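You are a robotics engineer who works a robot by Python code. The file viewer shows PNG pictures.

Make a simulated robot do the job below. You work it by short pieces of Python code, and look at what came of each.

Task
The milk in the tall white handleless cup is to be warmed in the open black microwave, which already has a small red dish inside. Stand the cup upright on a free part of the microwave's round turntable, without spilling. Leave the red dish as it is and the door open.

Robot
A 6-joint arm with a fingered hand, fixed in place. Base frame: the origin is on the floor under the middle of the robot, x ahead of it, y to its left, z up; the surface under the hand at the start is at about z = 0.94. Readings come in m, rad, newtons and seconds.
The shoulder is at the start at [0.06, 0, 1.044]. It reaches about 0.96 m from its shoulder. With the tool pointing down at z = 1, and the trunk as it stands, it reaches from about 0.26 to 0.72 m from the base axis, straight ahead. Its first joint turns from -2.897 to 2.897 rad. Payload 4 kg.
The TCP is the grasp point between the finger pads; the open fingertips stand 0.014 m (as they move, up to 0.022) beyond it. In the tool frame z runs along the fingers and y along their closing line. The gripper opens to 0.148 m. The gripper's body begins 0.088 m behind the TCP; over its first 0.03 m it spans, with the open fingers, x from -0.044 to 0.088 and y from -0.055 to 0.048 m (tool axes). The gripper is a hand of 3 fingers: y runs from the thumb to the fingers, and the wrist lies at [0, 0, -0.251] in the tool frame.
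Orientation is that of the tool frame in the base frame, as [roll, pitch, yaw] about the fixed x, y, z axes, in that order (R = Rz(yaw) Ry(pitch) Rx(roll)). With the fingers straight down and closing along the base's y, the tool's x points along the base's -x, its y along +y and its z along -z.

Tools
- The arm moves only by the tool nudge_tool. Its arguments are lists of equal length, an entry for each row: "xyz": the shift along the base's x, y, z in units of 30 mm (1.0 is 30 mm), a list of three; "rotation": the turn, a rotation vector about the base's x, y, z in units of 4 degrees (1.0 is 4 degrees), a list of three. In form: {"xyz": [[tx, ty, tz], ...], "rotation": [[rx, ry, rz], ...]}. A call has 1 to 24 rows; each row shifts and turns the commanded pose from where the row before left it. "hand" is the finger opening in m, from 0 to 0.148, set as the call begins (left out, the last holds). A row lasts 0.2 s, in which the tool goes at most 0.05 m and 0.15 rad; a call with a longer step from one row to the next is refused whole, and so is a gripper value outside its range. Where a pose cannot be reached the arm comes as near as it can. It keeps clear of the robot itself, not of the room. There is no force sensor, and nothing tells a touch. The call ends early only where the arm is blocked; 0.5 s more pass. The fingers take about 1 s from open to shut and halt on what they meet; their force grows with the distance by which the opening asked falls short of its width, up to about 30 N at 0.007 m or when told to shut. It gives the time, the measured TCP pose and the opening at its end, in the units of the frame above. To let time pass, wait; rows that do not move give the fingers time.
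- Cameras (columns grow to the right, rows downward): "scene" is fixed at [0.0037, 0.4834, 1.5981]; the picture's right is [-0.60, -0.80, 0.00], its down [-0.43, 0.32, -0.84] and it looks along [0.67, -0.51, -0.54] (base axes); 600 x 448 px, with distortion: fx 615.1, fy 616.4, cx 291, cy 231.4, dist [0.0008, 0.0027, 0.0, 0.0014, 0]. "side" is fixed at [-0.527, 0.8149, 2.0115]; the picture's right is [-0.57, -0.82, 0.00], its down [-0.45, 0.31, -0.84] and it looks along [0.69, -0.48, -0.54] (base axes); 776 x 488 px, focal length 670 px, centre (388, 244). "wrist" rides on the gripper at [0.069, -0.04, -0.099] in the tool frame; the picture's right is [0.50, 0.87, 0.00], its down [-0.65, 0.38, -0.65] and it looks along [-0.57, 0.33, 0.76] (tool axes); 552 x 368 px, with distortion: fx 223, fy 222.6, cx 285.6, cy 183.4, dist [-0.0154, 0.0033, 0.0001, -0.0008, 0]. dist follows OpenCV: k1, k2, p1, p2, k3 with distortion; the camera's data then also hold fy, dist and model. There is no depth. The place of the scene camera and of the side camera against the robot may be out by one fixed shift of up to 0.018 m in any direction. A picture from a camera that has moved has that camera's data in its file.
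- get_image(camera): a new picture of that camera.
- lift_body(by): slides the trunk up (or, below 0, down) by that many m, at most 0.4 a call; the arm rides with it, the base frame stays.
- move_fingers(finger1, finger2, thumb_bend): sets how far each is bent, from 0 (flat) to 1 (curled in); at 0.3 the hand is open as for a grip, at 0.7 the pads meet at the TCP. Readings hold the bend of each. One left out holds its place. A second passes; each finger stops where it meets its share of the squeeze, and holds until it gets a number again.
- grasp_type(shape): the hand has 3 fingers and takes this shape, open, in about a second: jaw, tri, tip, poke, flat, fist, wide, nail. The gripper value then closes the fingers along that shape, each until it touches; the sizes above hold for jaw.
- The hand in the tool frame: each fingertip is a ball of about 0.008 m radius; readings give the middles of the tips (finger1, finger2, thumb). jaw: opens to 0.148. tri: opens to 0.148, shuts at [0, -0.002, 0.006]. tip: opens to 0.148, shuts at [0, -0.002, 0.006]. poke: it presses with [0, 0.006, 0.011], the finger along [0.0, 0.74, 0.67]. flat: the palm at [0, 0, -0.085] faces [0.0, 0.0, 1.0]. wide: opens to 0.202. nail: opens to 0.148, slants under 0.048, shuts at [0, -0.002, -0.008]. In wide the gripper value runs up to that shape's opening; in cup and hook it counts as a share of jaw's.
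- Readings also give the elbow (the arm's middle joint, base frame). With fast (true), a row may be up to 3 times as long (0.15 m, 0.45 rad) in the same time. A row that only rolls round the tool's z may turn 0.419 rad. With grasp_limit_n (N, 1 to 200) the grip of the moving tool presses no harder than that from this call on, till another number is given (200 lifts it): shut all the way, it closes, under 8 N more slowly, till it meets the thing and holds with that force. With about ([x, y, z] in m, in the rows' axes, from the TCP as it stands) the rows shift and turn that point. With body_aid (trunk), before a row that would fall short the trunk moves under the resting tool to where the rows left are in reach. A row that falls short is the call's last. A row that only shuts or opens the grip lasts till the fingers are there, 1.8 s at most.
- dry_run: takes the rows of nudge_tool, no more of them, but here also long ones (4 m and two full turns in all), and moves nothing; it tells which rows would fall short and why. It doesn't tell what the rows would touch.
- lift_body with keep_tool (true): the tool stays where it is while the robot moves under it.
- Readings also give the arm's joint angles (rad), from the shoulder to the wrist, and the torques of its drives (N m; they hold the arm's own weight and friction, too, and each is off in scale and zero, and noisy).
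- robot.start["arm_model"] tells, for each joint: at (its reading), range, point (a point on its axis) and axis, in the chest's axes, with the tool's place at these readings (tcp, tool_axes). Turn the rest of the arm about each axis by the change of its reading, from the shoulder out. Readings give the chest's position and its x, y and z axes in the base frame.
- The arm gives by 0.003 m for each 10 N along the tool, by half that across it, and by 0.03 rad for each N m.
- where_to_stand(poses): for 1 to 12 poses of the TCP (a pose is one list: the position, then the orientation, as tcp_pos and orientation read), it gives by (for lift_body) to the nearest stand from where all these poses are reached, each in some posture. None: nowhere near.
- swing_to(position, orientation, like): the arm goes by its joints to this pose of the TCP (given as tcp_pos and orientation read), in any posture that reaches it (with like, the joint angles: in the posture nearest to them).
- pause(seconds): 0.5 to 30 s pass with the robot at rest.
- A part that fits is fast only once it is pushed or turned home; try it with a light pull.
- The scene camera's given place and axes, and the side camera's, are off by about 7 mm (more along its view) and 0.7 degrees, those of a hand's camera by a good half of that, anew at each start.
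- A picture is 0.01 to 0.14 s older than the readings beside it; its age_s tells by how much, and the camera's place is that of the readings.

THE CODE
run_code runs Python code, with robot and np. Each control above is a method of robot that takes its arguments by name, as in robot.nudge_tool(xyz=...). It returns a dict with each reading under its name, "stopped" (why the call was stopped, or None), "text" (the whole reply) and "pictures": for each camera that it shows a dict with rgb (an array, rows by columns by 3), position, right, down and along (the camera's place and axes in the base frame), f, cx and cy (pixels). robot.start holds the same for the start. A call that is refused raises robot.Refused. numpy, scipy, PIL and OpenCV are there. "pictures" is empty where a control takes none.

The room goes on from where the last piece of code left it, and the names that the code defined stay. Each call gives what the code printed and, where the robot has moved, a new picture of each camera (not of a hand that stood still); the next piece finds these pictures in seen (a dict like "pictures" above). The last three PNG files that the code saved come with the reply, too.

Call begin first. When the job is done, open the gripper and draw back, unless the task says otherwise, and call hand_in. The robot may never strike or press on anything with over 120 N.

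Request:
begin()

```text
The code runs in /workdir/runs/start0.
time: 0.0
tcp_pos: [0.3905, 0.0078, 1.2276]
orientation: [-3.141, 0.0, 3.14]
finger_gap: 0.1478
shape: jaw
bend: [0.3, 0.3, 0.3]
fingertips: [[0.0717, 0.0412, 0.0066], [-0.0707, 0.0409, 0.006], [0.0, -0.0815, 0.0057]]
joint angles: [-0.021, -0.045, 0.0, 1.604, -0.623, 1.927, -2.173]
joint torques: [0.03, -7.49, -0.14, -6.64, 0.03, -0.01, -0.04]
elbow: [0.0784, 0.0007, 1.4362]
trunk travel left (down, up): [-0.475, 0.115]
chest position: [-0.0008, -0.0004, 1.0436]
chest axes: [[1.0, 0.0, 0.0001], [0.0, 1.0, -0.0004], [-0.0001, 0.0004, 1.0]]
at 0 s; pictures: scene, wrist, side
```

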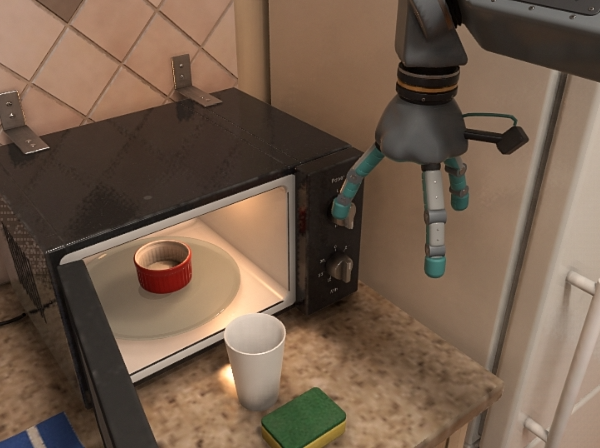

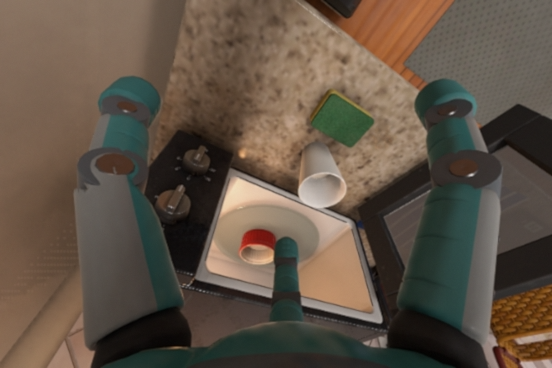

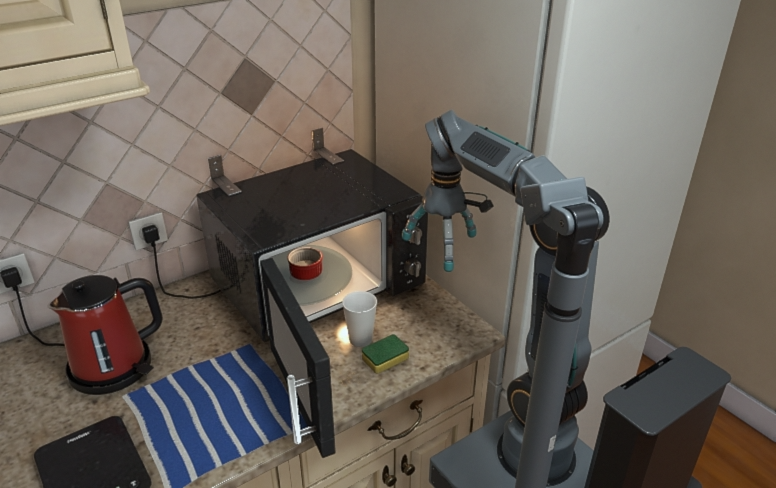

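```python
import numpy as np, cv2
from PIL import Image
s=robot.start
print(s.keys())
for k,v in s.items():
    if k not in('pictures','text'): print(k,v)
for c,p in s['pictures'].items():
    print(c,{k:(v if k!='rgb' else v.shape) for k,v in p.items()})
P0=s['pictures']
def up(p,name,box=None,k=3):
    im=Image.fromarray(p['rgb'] if isinstance(p,dict) else p)
    if box: im=im.crop(box)
    im=im.resize((int(im.width*k),int(im.height*k)),Image.LANCZOS); im.save(name)
up(P0['scene'],'a.png',(40,150,380,448),4)
up(P0['wrist'],'b.png',(150,70,410,350),4)
up(P0['side'],'c.png',(230,180,470,460),4)
```

```text
dict_keys(['stopped', 'text', 'time', 'tcp_pos', 'orientation', 'finger_gap', 'shape', 'bend', 'fingertips', 'joint angles', 'joint torques', 'elbow', 'trunk travel left (down, up)', 'chest position', 'chest axes', 'pictures', 'arm_model'])
stopped None
time 0.0
tcp_pos [0.3905, 0.0078, 1.2276]
orientation [-3.141, 0.0, 3.14]
finger_gap 0.1478
shape jaw
bend [0.3, 0.3, 0.3]
fingertips [[0.0717, 0.0412, 0.0066], [-0.0707, 0.0409, 0.006], [0.0, -0.0815, 0.0057]]
joint angles [-0.021, -0.045, 0.0, 1.604, -0.623, 1.927, -2.173]
joint torques [0.03, -7.49, -0.14, -6.64, 0.03, -0.01, -0.04]
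elbow [0.0784, 0.0007, 1.4362]
trunk travel left (down, up) [-0.475, 0.115]
chest position [-0.0008, -0.0004, 1.0436]
chest axes [[1.0, 0.0, 0.0001], [0.0, 1.0, -0.0004], [-0.0001, 0.0004, 1.0]]
arm_model {'at': [-0.02129, -0.0459, 0.0, 1.60448, -0.62308, 1.92719, -2.17259], 'range': [[-2.86234, 2.86234], [-1.46608, 2.05949], [0.0, 0.0], [0.03491, 2.56563], [-2.86234, 2.86234], [-2.86234, 2.86234], [-3.00197, 3.00197]], 'point': [[0.0601, -0.0004, -0.1655], [0.0601, -0.0004, 0.0005], [0.0547, -0.0006, 0.118], [0.0797, -0.0002, 0.394], [0.179, 0.0019, 0.4328], [0.391, 0.0064, 0.4353], [0.3911, 0.0065, 0.3653]], 'axis': [[-0.0001, 0.0004, -1.0], [-0.0212, 0.9998, 0.0004], [0.0, 0.0, 0.0], [-0.0212, 0.9998, 0.0004], [0.9997, 0.0212, 0.0121], [0.4912, 0.714, -0.4989], [0.0006, 0.0013, -1.0]], 'slides': [False, False, False, False, False, False, False], 'tcp': [0.3912, 0.0068, 0.1847], 'tool_axes': [[-1.0, 0.001, -0.0006], [0.001, 1.0, 0.0013], [0.0006, 0.0013, -1.0]]}
scene {'position': array([0.0037, 0.4834, 1.5981]), 'right': array([-0.6003, -0.7998,  0.    ]), 'down': array([-0.4299,  0.3227, -0.8432]), 'along': array([ 0.6744, -0.5062, -0.5375]), 'f': 615.1, 'cx': 291.0, 'cy': 231.4, 'fy': 616.4, 'dist': array([0.0008, 0.0027, 0.    , 0.0014, 0.    ]), 'model': 'radial', 'age_s': 0.038, 'rgb': (448, 600, 3)}
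wrist {'position': array([ 0.3241, -0.0323,  1.3248]), 'right': array([-4.992e-01,  8.664e-01, -2.000e-04]), 'down': array([0.656 , 0.3781, 0.6533]), 'along': array([ 0.5661,  0.326 , -0.7571]), 'f': 223.0, 'cx': 285.6, 'cy': 183.4, 'fy': 222.6, 'dist': array([-0.0154,  0.0033,  0.0001, -0.0008,  0.    ]), 'model': 'radial', 'age_s': 0.04, 'rgb': (368, 552, 3)}
side {'position': array([-0.527 ,  0.8149,  2.0115]), 'right': array([-0.569 , -0.8223,  0.    ]), 'down': array([-0.447 ,  0.3093, -0.8393]), 'along': array([ 0.6902, -0.4776, -0.5436]), 'f': 670.4, 'cx': 388.0, 'cy': 244.0, 'age_s': 0.021, 'rgb': (488, 776, 3)}
at 0 s; pictures: a.png, b.png, c.png
```

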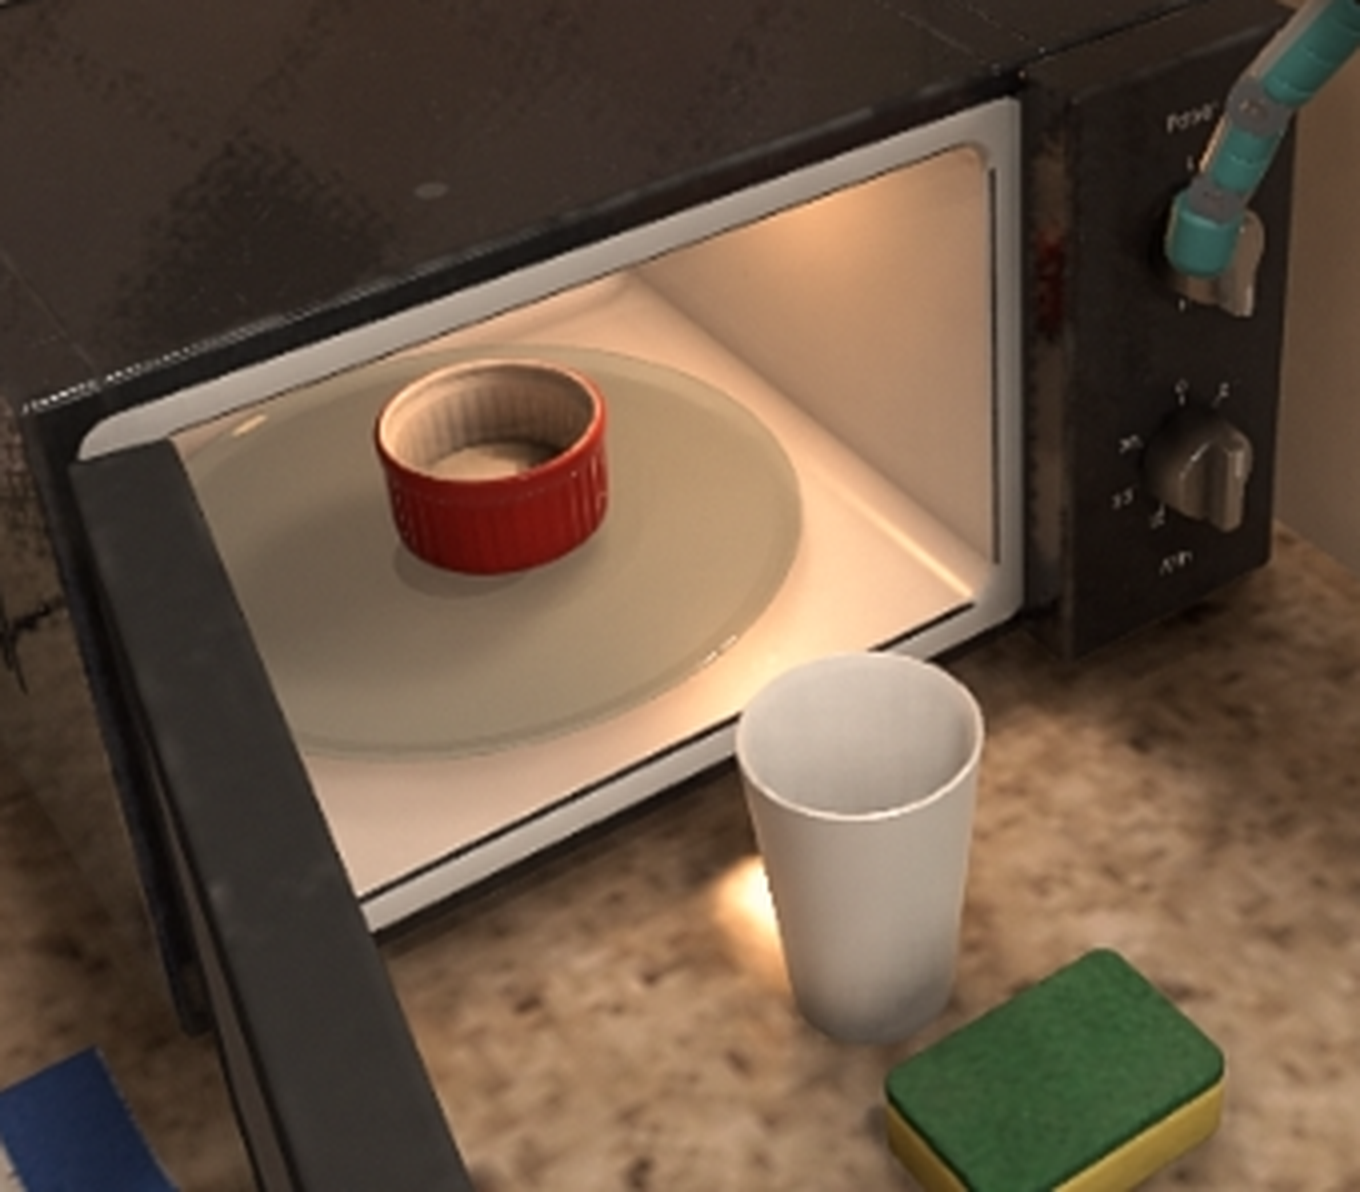

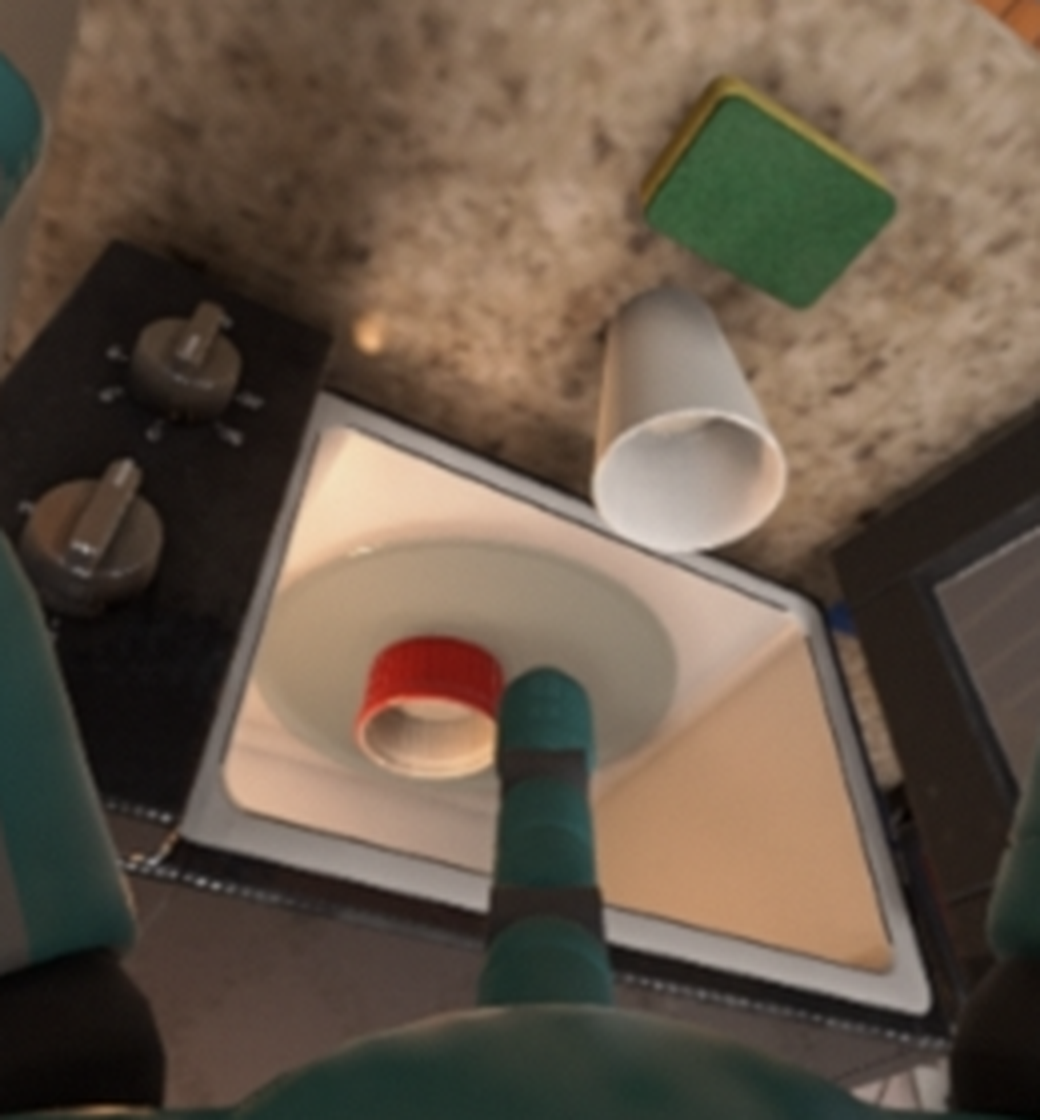

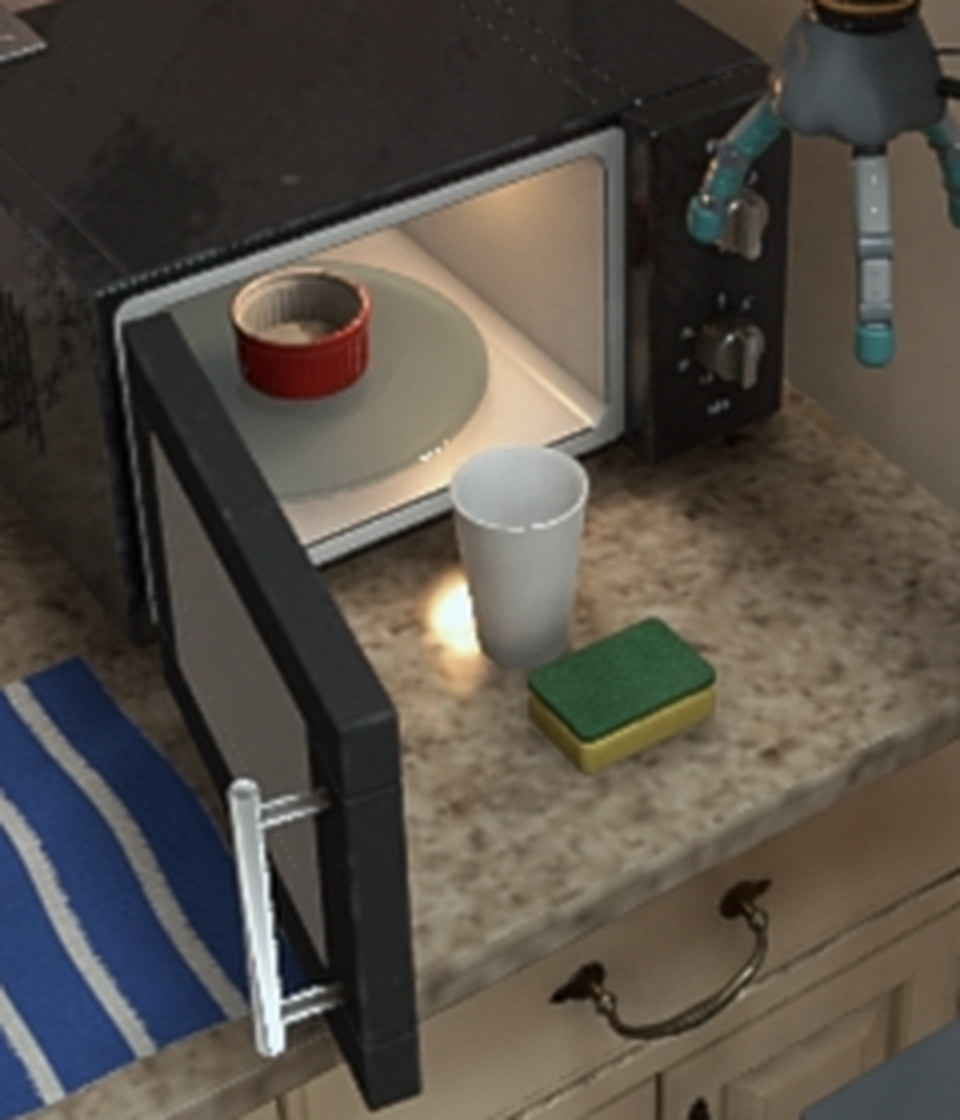

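```python
from scipy.spatial.transform import Rotation as Rot
np.set_printoptions(precision=4,suppress=True,linewidth=160)
def KD(p):
    K=np.array([[p['f'],0,p['cx']],[0,p.get('fy',p['f']),p['cy']],[0,0,1.]]); D=np.array(p.get('dist',np.zeros(5)),float); return K,D
def Rc(p): return np.array([p['right'],p['down'],p['along']],float)
def ray(p,uv):
    K,D=KD(p); x=cv2.undistortPoints(np.array([[uv]],float),K,D)[0,0]
    d=Rc(p).T@np.array([x[0],x[1],1]); return np.array(p['position'],float),d/np.linalg.norm(d)
def proj(p,X):
    K,D=KD(p); X=np.atleast_2d(X); Xc=(X-p['position'])@Rc(p).T
    return cv2.projectPoints(Xc.reshape(-1,1,3),np.zeros(3),np.zeros(3),K,D)[0][:,0]
def tri(obs):
    A=np.zeros((3,3));b=np.zeros(3);rs=[]
    for p,uv in obs:
        o,d=ray(p,uv);M=np.eye(3)-np.outer(d,d);A+=M;b+=M@o;rs.append((o,M))
    X=np.linalg.solve(A,b); return X,np.array([np.linalg.norm(M@(X-o)) for o,M in rs])
def onz(p,uv,z):
    o,d=ray(p,uv); return o+d*(z-o[2])/d[2]
def un(uv,off,k=4): return (off[0]+(uv[0]+.5)/k-.5,off[1]+(uv[1]+.5)/k-.5)
A=lambda *uv:(P0['scene'],un(uv,(40,150)));B=lambda *uv:(P0['wrist'],un(uv,(150,70)));C=lambda *uv:(P0['side'],un(uv,(230,180)))
pts={'TR':[A(1018,97),B(180,838),C(623,128)],'BR':[A(1022,615),B(322,392),C(623,435)],'TL':[A(75,430),B(932,1014),C(115,303)],
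'cuprim':[A(860,737),B(689,481),C(519,487)],'dish':[A(491,418),B(430,737),C(301,305)],
'inBR':[A(975,603),B(350,427),C(593,428)],
'panelBL':[A(1068,660),B(333,335),C(650,460)],'panelBR':[A(1270,565),B(115,240),C(780,410)],
'sp1':[A(1105,945),B(640,212),C(655,615)],'sp2':[A(1228,1065),B(730,90),C(719,677)],'sp3':[A(882,1085),B(803,312),C(525,682)],'sp4':[B(900,205),C(585,742)]}
for k,o in pts.items(): print(k,*tri(o))
for o in [A(875,1000),C(524,635)]: print(onz(*o,0.94))
for o in [A(737,737),A(983,737),B(594,481),B(785,475),C(451,487),C(588,487)]: print(onz(*o,tri(pts['cuprim'])[0][2]))
```

```text
TR [0.6398 0.0075 1.1865] [0.0066 0.0036 0.0064]
BR [0.6318 0.0092 0.9537] [0.0051 0.0084 0.0109]
TL [0.6361 0.3512 1.1882] [0.0036 0.004  0.0048]
cuprim [0.527  0.1561 1.0421] [0.0046 0.0084 0.0101]
dish [0.8008 0.1561 1.0194] [0.0049 0.0063 0.007 ]
inBR [0.6379 0.0288 0.9645] [0.0057 0.0085 0.0106]
panelBL [0.6057 0.0038 0.9447] [0.004  0.0119 0.0132]
panelBR [ 0.6055 -0.1046  0.943 ] [0.0049 0.0105 0.0138]
sp1 [0.4648 0.0979 0.96  ] [0.0038 0.0117 0.0131]
sp2 [0.4002 0.0988 0.9611] [0.0036 0.0098 0.012 ]
sp3 [0.4653 0.1931 0.9569] [0.0048 0.007  0.0101]
sp4 [0.4026 0.1958 0.9568] [0.0091 0.0091]
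[0.5086 0.1614 0.94  ]
[0.5263 0.1664 0.94  ]
[0.5522 0.1838 1.0421]
[0.5029 0.1181 1.0421]
[0.5375 0.1154 1.0421]
[0.4938 0.1844 1.0421]
[0.561  0.1924 1.0421]
[0.5152 0.1262 1.0421]
at 0 s; pictures: none, as the robot has not moved
```

```python
last=dict(s)
def Rof(r): return Rot.from_euler('xyz',r['orientation']).as_matrix()
def show(r):
    print('t',r['time'],'pos',r['tcp_pos'],'ori',r['orientation'],'gap',r['finger_gap'],'bend',r['bend'],'stop',r['stopped'])
    print('  q',r['joint angles'],'elbow',r['elbow'],'chest',r['chest position'],'tq',r['joint torques'])
def rows(p0,R0,p1,R1,step=0.02,ang=0.08,smooth=True):
    dp=np.array(p1,float)-np.array(p0,float); rv=Rot.from_matrix(R1@R0.T).as_rotvec()
    n=max(1,int(np.ceil(max(np.linalg.norm(dp)/step,np.linalg.norm(rv)/ang)*(1.5 if smooth else 1))))
    n=min(n,24)
    t=np.linspace(0,1,n+1)
    if smooth: t=3*t**2-2*t**3
    w=np.diff(t)
    return [(dp*k/0.03).tolist() for k in w],[(rv*k/np.radians(4)).tolist() for k in w]
def go(p=None,R=None,step=0.025,ang=0.09,smooth=True,quiet=False,**kw):
    global last
    p0=np.array(last['tcp_pos']);R0=Rof(last)
    x,r=rows(p0,R0,p0 if p is None else p,R0 if R is None else R,step,ang,smooth)
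    last=robot.nudge_tool(xyz=x,rotation=r,**kw)
    if not quiet: show(last)
    return last
views=[dict(r=s,**P0)]
def snap():
    v=dict(r=last)
    for c in('scene','wrist','side'):
        v[c]=robot.get_image(camera=c)['pictures'][c]
    views.append(v); return v
r=go([0.40,0.15,1.26]); print(r['pictures'].keys()); v=snap()
r=go([0.47,0.20,1.27]); v=snap()
up(views[1]['wrist'],'a.png',None,2.5);up(views[2]['wrist'],'b.png',None,2.5)
```

```text
t 3.0 pos [0.4007, 0.1503, 1.2616] ori [-3.141, 0.0, 3.14] gap 0.1478 bend [0.3, 0.3, 0.3] stop None
  q [-0.414, 0.08, 0.0, 1.353, -0.724, 2.115, -1.883] elbow [0.125, 0.0265, 1.4334] chest [-0.0007, -0.0001, 1.0436] tq [0.49, -9.63, -0.17, -6.72, -0.04, 0.08, -0.06]
dict_keys([])
t 4.8 pos [0.4706, 0.1997, 1.2698] ori [-3.141, 0.0, -3.141] gap 0.1478 bend [0.3, 0.3, 0.3] stop None
  q [-0.452, 0.335, 0.0, 0.963, -0.864, 2.334, -1.983] elbow [0.2099, 0.0749, 1.4038] chest [-0.0004, -0.0, 1.0436] tq [0.47, -14.39, -0.15, -6.35, 0.03, -0.02, -0.07]
at 5 s; pictures: scene, wrist, side, a.png, b.png
```

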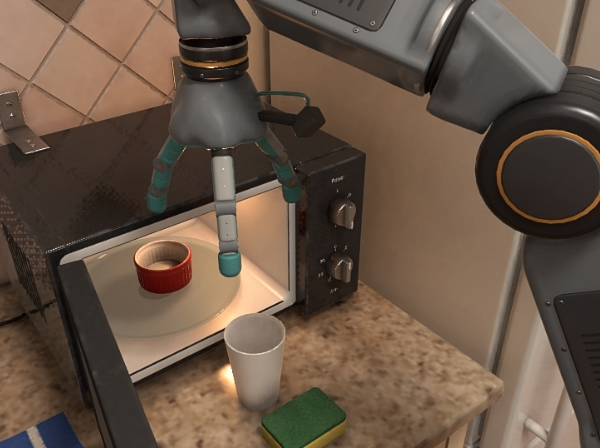

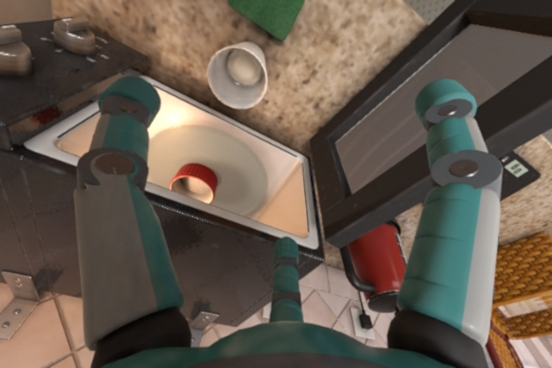

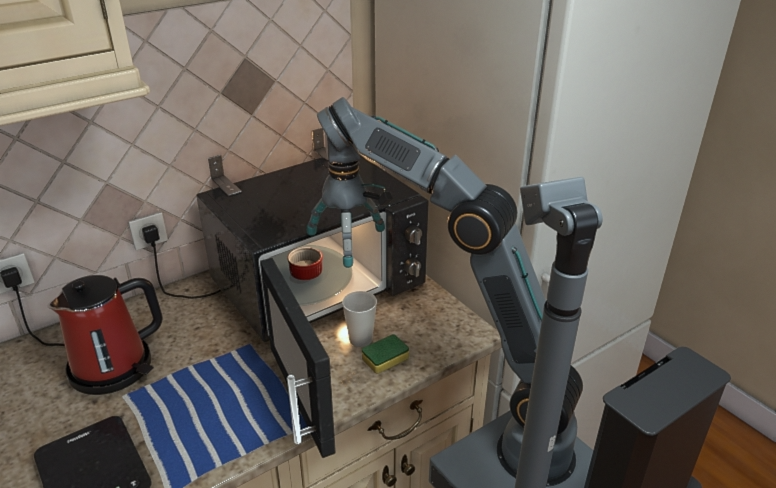

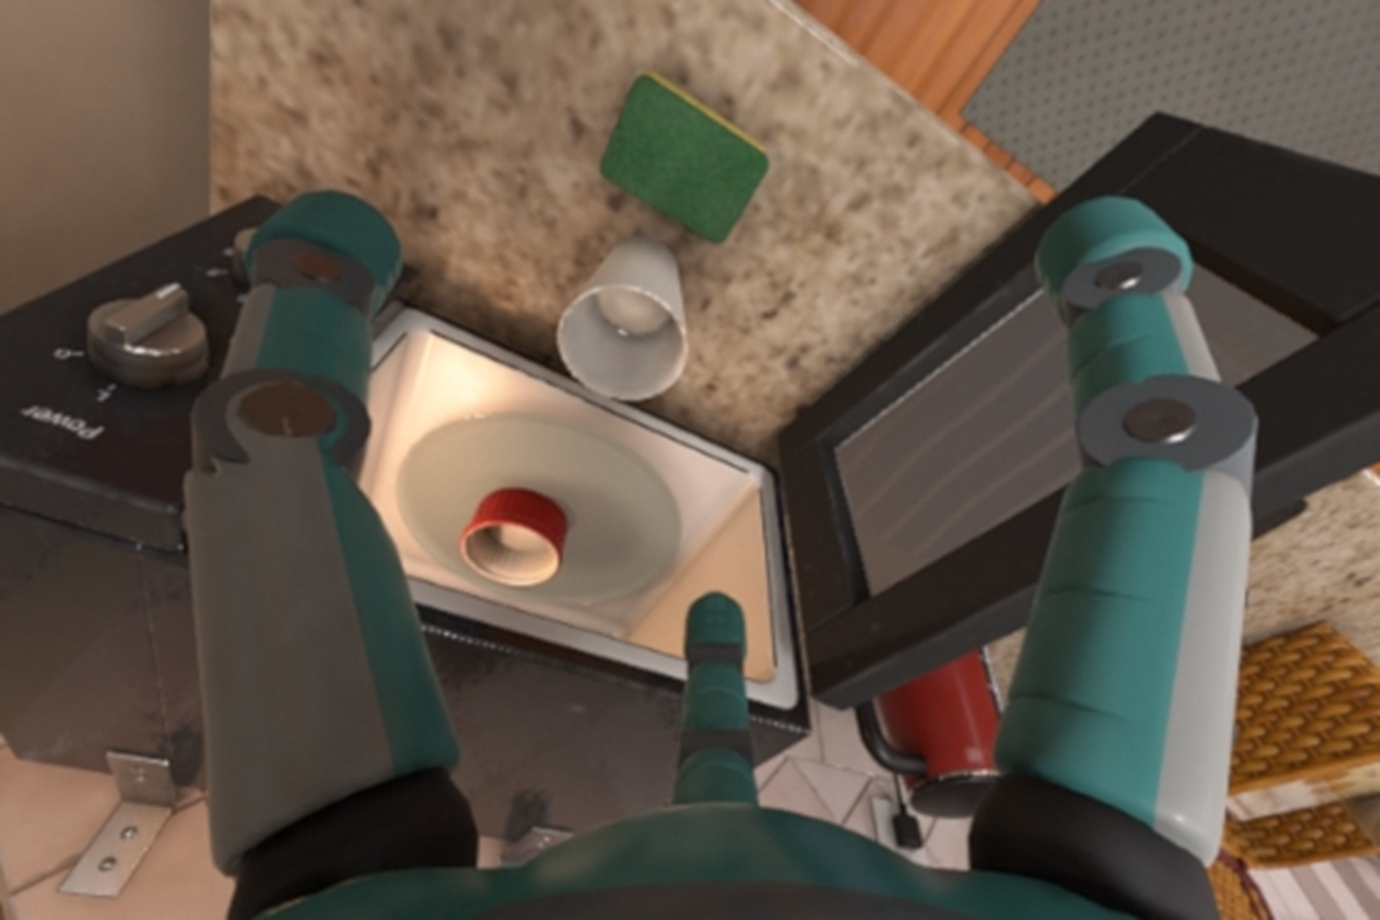

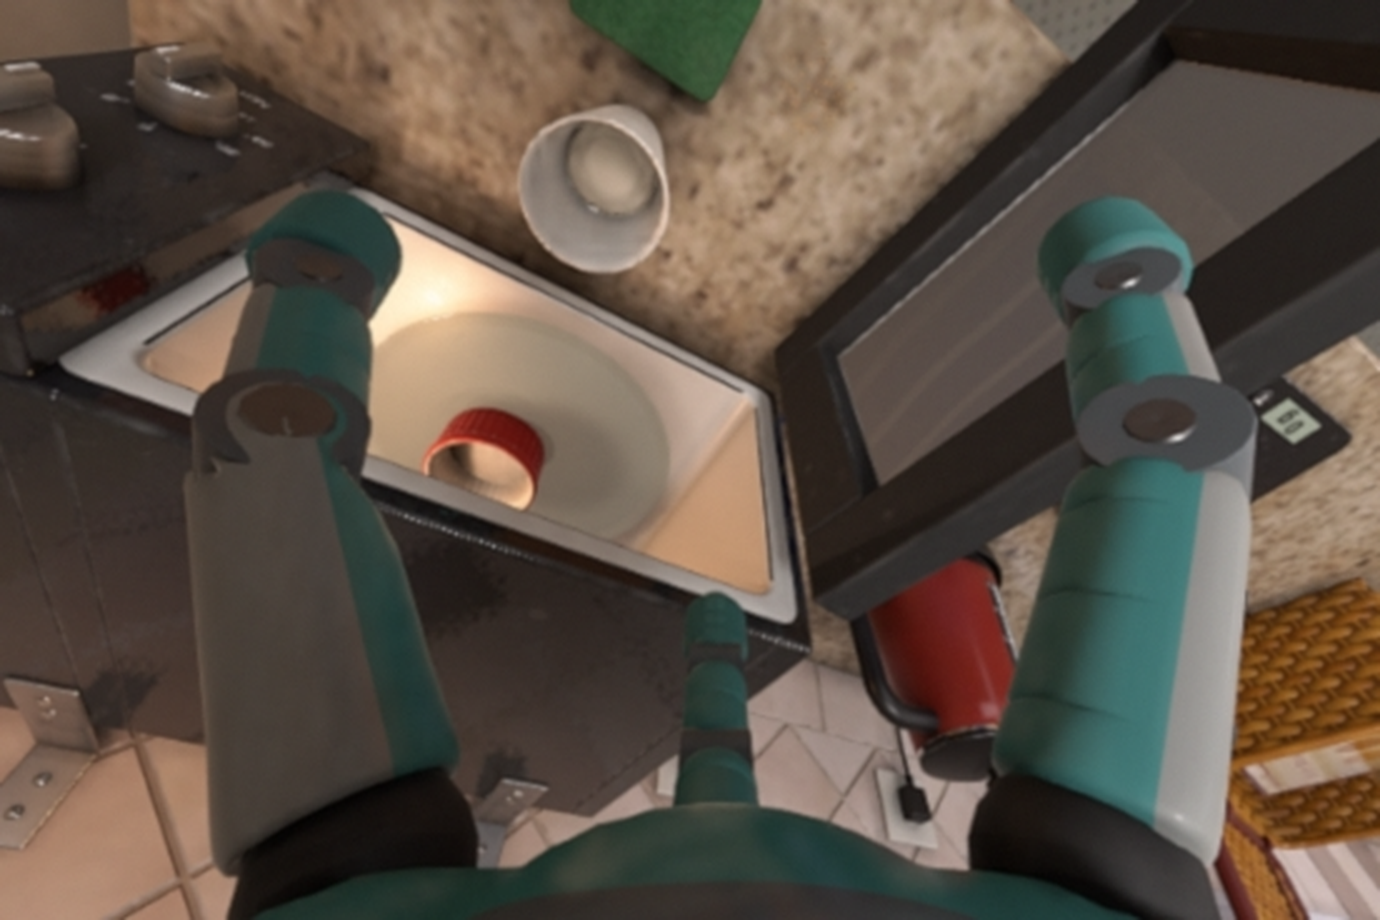

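```python
from scipy.optimize import least_squares
AM=s['arm_model']; q0=np.array(AM['at']); PT=np.array(AM['point']); AX=np.array(AM['axis']); RG=np.array(AM['range'])
T0R=np.array(AM['tool_axes']).T; T0p=np.array(AM['tcp'])
def fk(q,cz=1.0436):
    R=np.eye(3);t=np.zeros(3);js=[]
    for i in range(7):
        js.append(R@PT[i]+t)
        if i==2: continue
        Ri=Rot.from_rotvec(AX[i]/np.linalg.norm(AX[i])*(q[i]-q0[i])).as_matrix()
        t=R@(PT[i]-Ri@PT[i])+t;R=R@Ri
    c=np.array([-0.0006,-0.0002,cz])
    return R@T0p+t+c,R@T0R,np.array(js)+c
print(fk(last['joint angles'])[:2])
def Rt(pitch,yaw=0,roll=0):
    p=np.radians(pitch)
    R=np.array([[np.sin(p),0,np.cos(p)],[0,-1,0],[np.cos(p),0,-np.sin(p)]]).T
    return Rot.from_euler('z',yaw,degrees=True).as_matrix()@R@Rot.from_euler('z',roll,degrees=True).as_matrix()
def eul(R): return Rot.from_matrix(R).as_euler('xyz').tolist()
idx=[0,1,3,4,5,6]
def ik(p,R,qi,cz=1.0436):
    def f(x):
        q=np.zeros(7);q[idx]=x;P,RR,_=fk(q,cz)
        return np.r_[P-p,0.3*Rot.from_matrix(RR@R.T).as_rotvec()]
    x0=np.clip(np.array(qi)[idx],RG[idx,0]+1e-3,RG[idx,1]-1e-3)
    o=least_squares(f,x0,bounds=(RG[idx,0],RG[idx,1]));q=np.zeros(7);q[idx]=o.x
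    return q,np.linalg.norm(o.fun)
def allik(p,R,cz=1.0436,n=25):
    out=[];rng=np.random.default_rng(0)
    for i in range(n):
        qi=rng.uniform(RG[:,0],RG[:,1]);qi[0]=rng.uniform(-1,1)
        q,e=ik(np.array(p),R,qi,cz)
        if e<1e-3 and not any(np.abs(q-o).max()<0.05 for o in out): out.append(q)
    return out
for cz in(1.0436,0.9,1.15):
  for p in([0.42,0.155,1.05],[0.525,0.155,1.0],[0.72,0.22,1.04]):
    print(cz,p)
    for q in allik(p,Rt(15),cz,12): print('   ',q,fk(q,cz)[2][3])
print(robot.where_to_stand(poses=[[*p,*eul(Rt(15))] for p in([0.42,0.155,1.05],[0.525,0.155,1.0],[0.72,0.22,1.04])])['text'])
```

```text
(array([0.4689, 0.198 , 1.2717]), array([[-1.    , -0.0002,  0.0011],
       [-0.0002,  1.    ,  0.0008],
       [-0.0011,  0.0008, -1.    ]]))
1.0436 [0.42, 0.155, 1.05]
1.0436 [0.525, 0.155, 1.0]
1.0436 [0.72, 0.22, 1.04]
    [-0.4853  0.6337  0.      1.8933  0.9304 -0.9207  1.425 ] [0.2918 0.1217 1.3379]
    [-0.4857  0.6336  0.      1.8931 -2.6967  0.9206 -2.2033] [0.2917 0.1217 1.3379]
0.9 [0.42, 0.155, 1.05]
    [-0.9212 -0.2632  0.      2.5414 -2.0917  1.067  -2.7302] [ 0.0198 -0.0532  1.2889]
    [-0.9208 -0.263   0.      2.5419  1.6234 -1.0667  0.9867] [ 0.0198 -0.0531  1.289 ]
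0.9 [0.525, 0.155, 1.0]
    [-0.6092  0.0422  0.      2.4511 -2.5336  0.9529 -2.3177] [0.1039 0.0301 1.2908]
    [-0.6087  0.0424  0.      2.4514  1.1123 -0.953   1.33  ] [0.104  0.0302 1.2908]
0.9 [0.72, 0.22, 1.04]
    [-0.4855  0.413   0.      1.7393  1.2207 -0.6301  0.8774] [0.2292 0.0887 1.2446]
1.15 [0.42, 0.155, 1.05]
1.15 [0.525, 0.155, 1.0]
    [-0.6082  0.8701  0.      2.5569  1.1832 -1.8757  2.3304] [0.3255 0.1844 1.3747]
1.15 [0.72, 0.22, 1.04]
    [-0.4852  0.8552  0.      1.8998  0.8868 -1.1422  1.6671] [0.3432 0.1488 1.3795]
by: -0.2
at 5 s; pictures: scene, wrist, side
```

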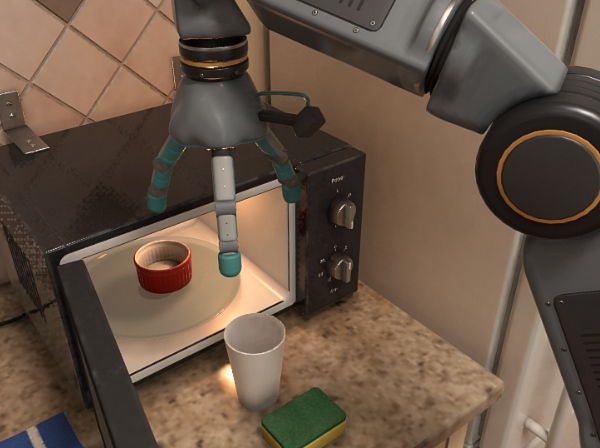

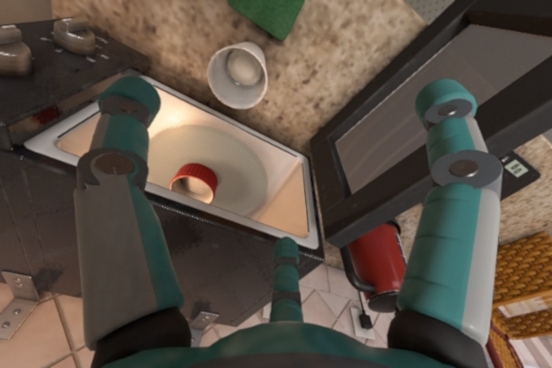

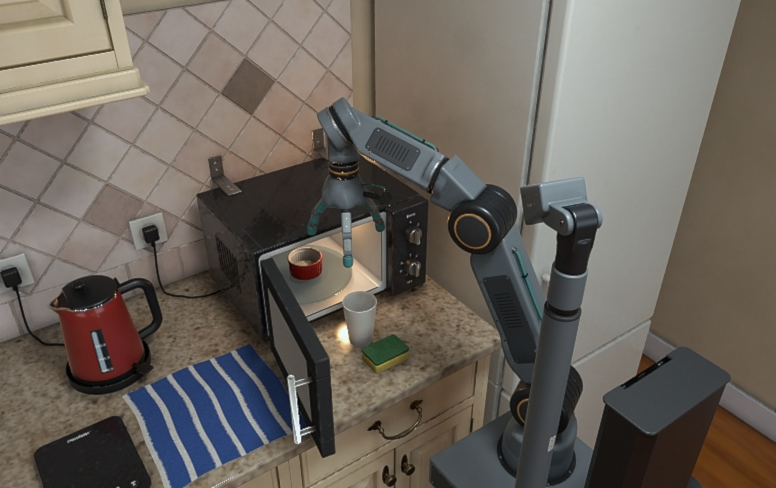

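```python
qa,e=ik(np.array([0.38,0.10,1.36]),Rof(last),last['joint angles']);print(qa,e)
sol=allik([0.45,0.12,1.36],Rt(25),1.0436,20)
for qb in sol:
    print('sol',qb)
    if abs(qb[0])<1.2:
      for t in np.linspace(0,1,9):
        P,R,J=fk(qa+(qb-qa)*t);print('    ',P,R[:,2],J[5])
for cz in (0.86,):
  for p in([0.44,0.155,1.04],[0.525,0.155,1.0],[0.6,0.22,1.05],[0.72,0.22,1.04]):
    print(cz,p)
    for q in allik(p,Rt(15),cz,12): print('   ',q,fk(q,cz)[2][3:].ravel())
```

```text
[-0.3055  0.1045  0.      0.9756 -1.298   2.8623 -2.5634] 0.00039730368031955677
sol [-0.6371 -0.3732  0.      1.9269 -1.1267  0.8917  2.3683]
     [0.3799 0.1    1.3597] [ 0.0008 -0.0003 -1.    ] [0.3797 0.1    1.6103]
     [0.3819 0.0674 1.3523] [ 0.0748 -0.1656 -0.9834] [0.363  0.1088 1.5988]
     [0.3912 0.0419 1.3503] [ 0.1834 -0.2956 -0.9376] [0.3452 0.1159 1.5852]
     [0.4059 0.0264 1.352 ] [ 0.3175 -0.379  -0.8692] [0.3262 0.1213 1.5698]
     [0.4231 0.0226 1.3557] [ 0.4649 -0.4086 -0.7854] [0.3065 0.1249 1.5525]
     [0.4394 0.0311 1.3597] [ 0.6116 -0.3813 -0.6932] [0.2861 0.1266 1.5334]
     [0.4515 0.0515 1.3625] [ 0.743  -0.2991 -0.5987] [0.2652 0.1264 1.5125]
     [0.4559 0.082  1.3629] [ 0.8452 -0.1684 -0.5073] [0.2441 0.1242 1.49  ]
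     [0.45 0.12 1.36] [ 0.9063 -0.     -0.4226] [0.2229 0.12   1.4659]
sol [-0.6375 -0.3731  0.      1.9273  2.4834 -0.8916 -0.303 ]
     [0.3799 0.1    1.3597] [ 0.0008 -0.0003 -1.    ] [0.3797 0.1    1.6103]
     [0.3862 0.1377 1.3509] [ 0.0924  0.1147 -0.9891] [0.363  0.1088 1.5987]
     [0.3992 0.2104 1.3594] [ 0.2156  0.3764 -0.901 ] [0.3451 0.116  1.5852]
     [0.4055 0.2911 1.4032] [ 0.3162  0.6768 -0.6648] [0.3262 0.1215 1.5697]
     [0.4134 0.3383 1.4755] [ 0.4266  0.8505 -0.3076] [0.3065 0.1251 1.5524]
     [0.4367 0.327  1.5385] [0.601 0.799 0.02 ] [0.286  0.1268 1.5333]
     [0.4708 0.2657 1.5461] [0.8205 0.5557 0.1339] [0.2652 0.1265 1.5125]
     [0.4865 0.1865 1.4786] [ 0.9675  0.2485 -0.0456] [0.244  0.1243 1.49  ]
     [0.45 0.12 1.36] [ 0.9063 -0.     -0.4226] [0.2229 0.1201 1.4659]
0.86 [0.44, 0.155, 1.04]
    [-0.8447 -0.2772  0.      2.4411 -2.0241  0.9662 -2.8286] [ 0.0123 -0.054   1.248   0.0812  0.0236  1.2234  0.1979  0.155   1.1049  0.2656  0.1551  1.0867]
    [-0.8444 -0.2771  0.      2.4416  1.6298 -0.966   0.827 ] [ 0.0123 -0.054   1.248   0.0812  0.0236  1.2234  0.1979  0.1551  1.1048  0.2656  0.1551  1.0867]
0.86 [0.525, 0.155, 1.0]
    [-0.6092 -0.0409  0.      2.3774 -2.3712  0.8405 -2.4651] [0.0772 0.0115 1.2539 0.1576 0.0676 1.2119 0.283  0.1551 1.0649 0.3506 0.1551 1.0467]
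    [-0.6088 -0.0408  0.      2.3778  1.2092 -0.8405  1.1172] [0.0772 0.0115 1.2539 0.1576 0.0676 1.2118 0.2829 0.155  1.0648 0.3506 0.1551 1.0467]
0.86 [0.6, 0.22, 1.05]
    [-0.637   0.1231  0.      1.9958  1.4562 -0.7524  0.7652] [0.1282 0.05   1.2451 0.2124 0.1123 1.2252 0.3579 0.2201 1.1148 0.4256 0.2201 1.0967]
    [-0.6372  0.123   0.      1.9954 -2.0746  0.7525 -2.7675] [0.1282 0.05   1.2451 0.2124 0.1123 1.2253 0.358  0.22   1.1149 0.4256 0.2201 1.0967]
0.86 [0.72, 0.22, 1.04]
    [-0.4856  0.3729  0.      1.6666  1.3865 -0.576   0.6553] [0.2169 0.0822 1.2121 0.3106 0.1317 1.2005 0.4779 0.2201 1.1048 0.5456 0.2201 1.0867]
at 5 s; pictures: none, as the robot has not moved
```

```python
go([0.36,0.03,1.30]); v=snap()
qa=np.array(last['joint angles'])
pb=np.array([0.48,0.08,1.29]);Rb=Rt(30)
qb,e=ik(pb,Rb,[-0.6,-0.3,0,2,1.8,-0.9,0.3]);print(qb,e)
for t in np.linspace(0,1,11):
    P,R,J=fk(qa+(qb-qa)*t);print('    ',P,R[:,2],J[5])
up(v['wrist'],'a.png',None,2.5)
```

```text
t 7.9 pos [0.3574, 0.0298, 1.2993] ori [3.14, 0.002, -3.141] gap 0.1478 bend [0.3, 0.3, 0.3] stop None
  q [-0.096, -0.082, 0.0, 1.408, -0.829, 2.285, -2.304] elbow [0.0658, -0.0001, 1.4355] chest [-0.0009, -0.0004, 1.0436] tq [0.19, -6.59, -0.13, -5.96, -0.07, 0.05, -0.06]
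[-0.3787 -0.339   0.      2.0657  2.5778 -0.5918 -0.5752] 2.114360293280021e-09
     [0.3573 0.0284 1.2994] [ 0.0011  0.0024 -1.    ] [0.357  0.0278 1.55  ]
     [0.38   0.0825 1.2939] [ 0.1187  0.1874 -0.9751] [0.3502 0.0355 1.5382]
     [0.4022 0.1437 1.3044] [ 0.2369  0.4025 -0.8842] [0.3428 0.0427 1.5259]
     [0.423  0.1998 1.3333] [ 0.3521  0.5997 -0.7186] [0.3347 0.0495 1.5133]
     [0.444  0.2383 1.3755] [ 0.4706  0.7282 -0.4983] [0.3261 0.0558 1.5003]
     [0.467  0.2503 1.4193] [ 0.5994  0.7535 -0.2702] [0.3168 0.0615 1.4869]
     [0.4915 0.2345 1.4497] [ 0.7362  0.6702 -0.0941] [0.307  0.0665 1.4732]
     [0.5131 0.1972 1.4537] [ 0.8635  0.5039 -0.0222] [0.2967 0.071  1.4591]
     [0.5239 0.1505 1.4248] [ 0.9497  0.3028 -0.0801] [0.2859 0.0748 1.4448]
     [0.515  0.1079 1.3662] [ 0.9593  0.1206 -0.2553] [0.2746 0.0778 1.4302]
     [0.48 0.08 1.29] [ 0.866 -0.    -0.5  ] [0.263  0.0801 1.4153]
at 8 s; pictures: scene, wrist, side, a.png
```

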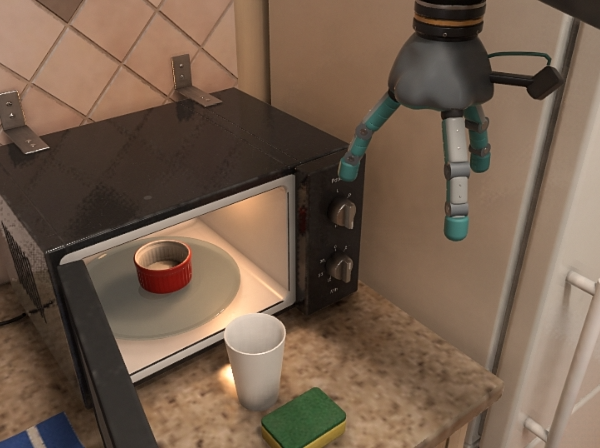

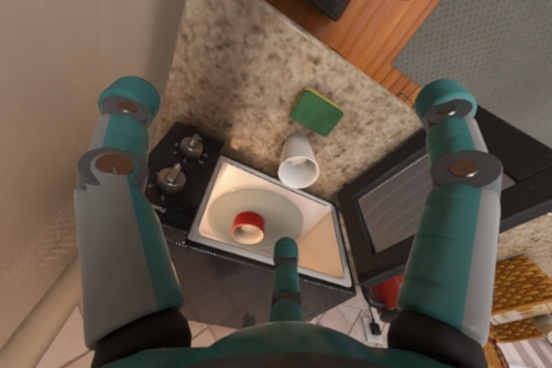

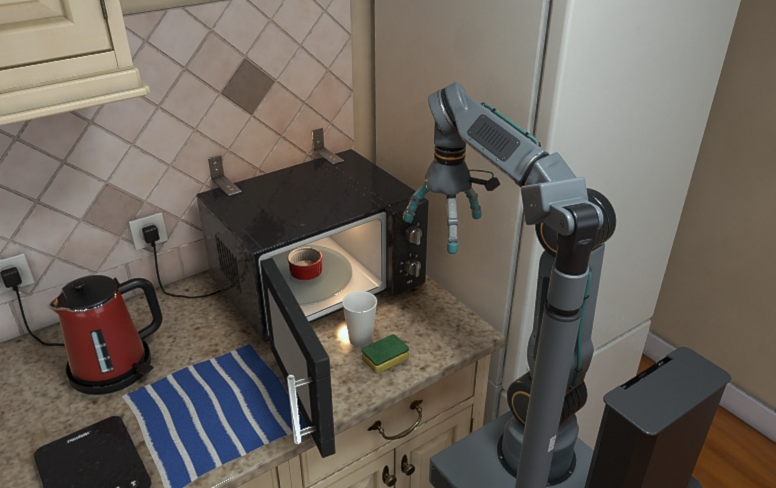

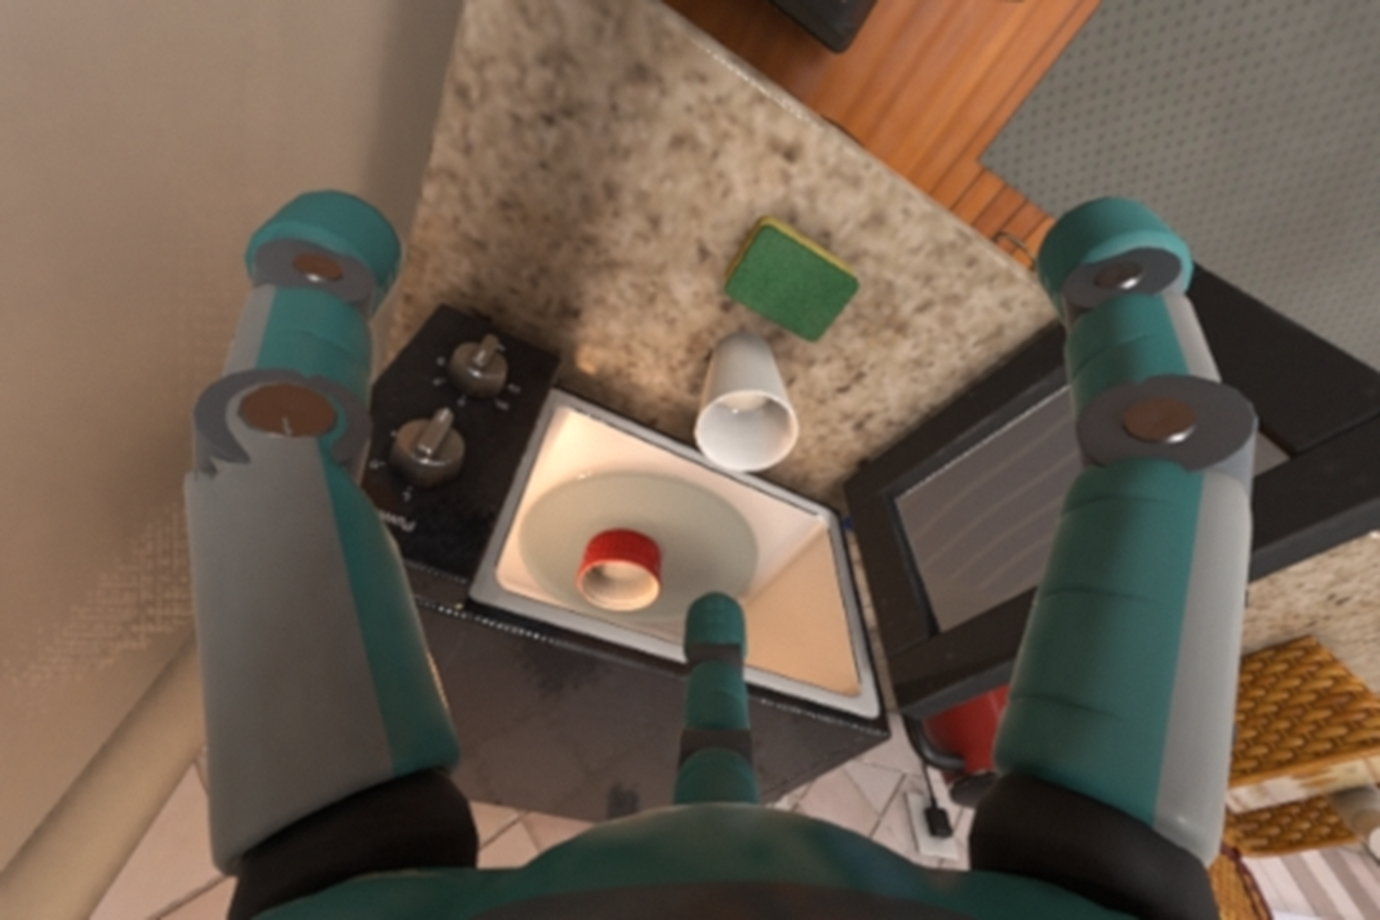

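```python
try:
    last=robot.swing_to(position=pb.tolist(),orientation=eul(Rb),like=qb.tolist());show(last)
except robot.Refused as e: print('refused',e)
```

```text
t 12.5 pos [0.4787, 0.0777, 1.2899] ori [3.139, -1.052, 0.007] gap 0.1478 bend [0.3, 0.3, 0.3] stop None
  q [-0.37, -0.344, 0.0, 2.068, 2.587, -0.581, -0.595] elbow [-0.0319, -0.0351, 1.427] chest [-0.0011, -0.0003, 1.0436] tq [0.53, -1.67, -0.17, -7.64, -0.13, 0.47, -0.04]
at 12 s; pictures: scene, wrist, side
```

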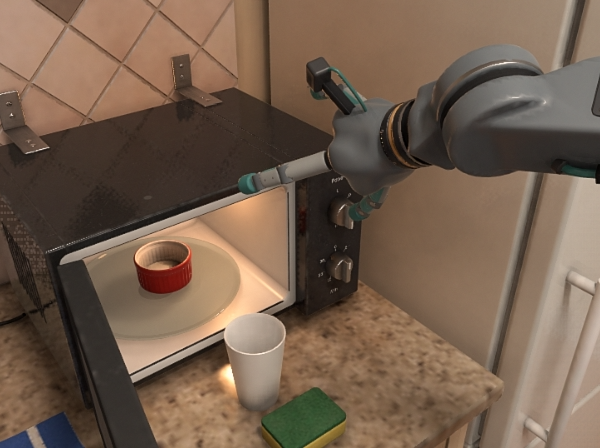

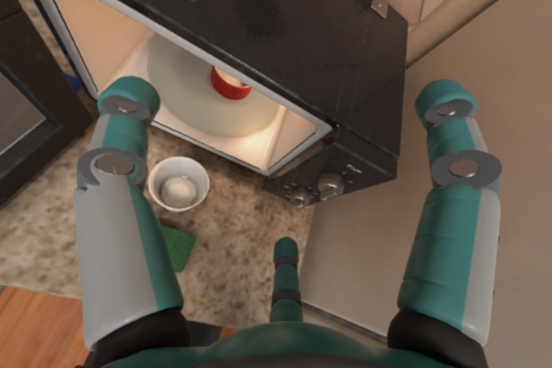

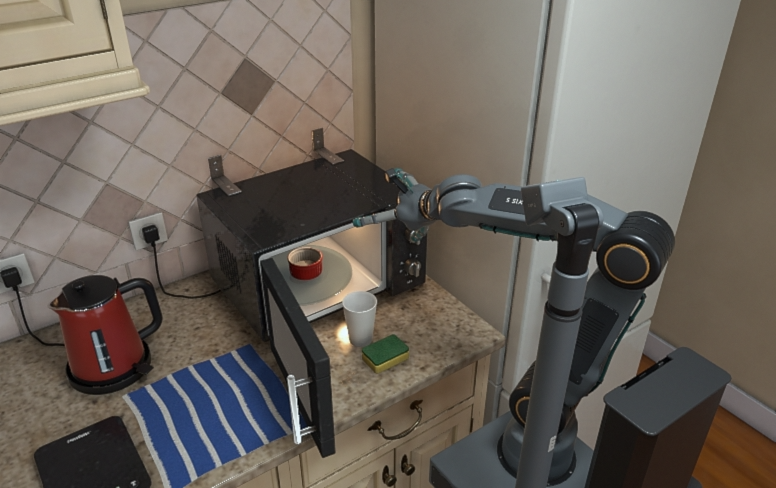

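```python
v=snap()
last=robot.lift_body(by=-0.12);show(last)
go([0.46,0.15,1.17],Rt(10)); v=snap()
up(v['wrist'],'a.png',None,2.5)
```

```text
t 14.4 pos [0.4805, 0.0801, 1.1704] ori [3.139, -1.052, 0.007] gap 0.1478 bend [0.3, 0.3, 0.3] stop None
  q [-0.372, -0.342, 0.0, 2.063, 2.592, -0.586, -0.597] elbow [-0.0303, -0.0321, 1.309] chest [-0.0001, 0.0008, 0.9236] tq [-0.05, -2.38, -0.08, -7.6, -0.19, 0.38, -0.06]
t 16.2 pos [0.4601, 0.1506, 1.1698] ori [-3.127, -1.384, -0.018] gap 0.1478 bend [0.3, 0.3, 0.3] stop None
  q [-0.775, -0.316, 0.0, 2.304, 1.642, -0.904, 0.651] elbow [-0.0029, -0.0605, 1.3101] chest [-0.0, 0.0009, 0.9238] tq [-0.46, -1.89, -0.14, -7.5, -0.45, -0.54, 0.03]
at 16 s; pictures: scene, wrist, side, a.png
```

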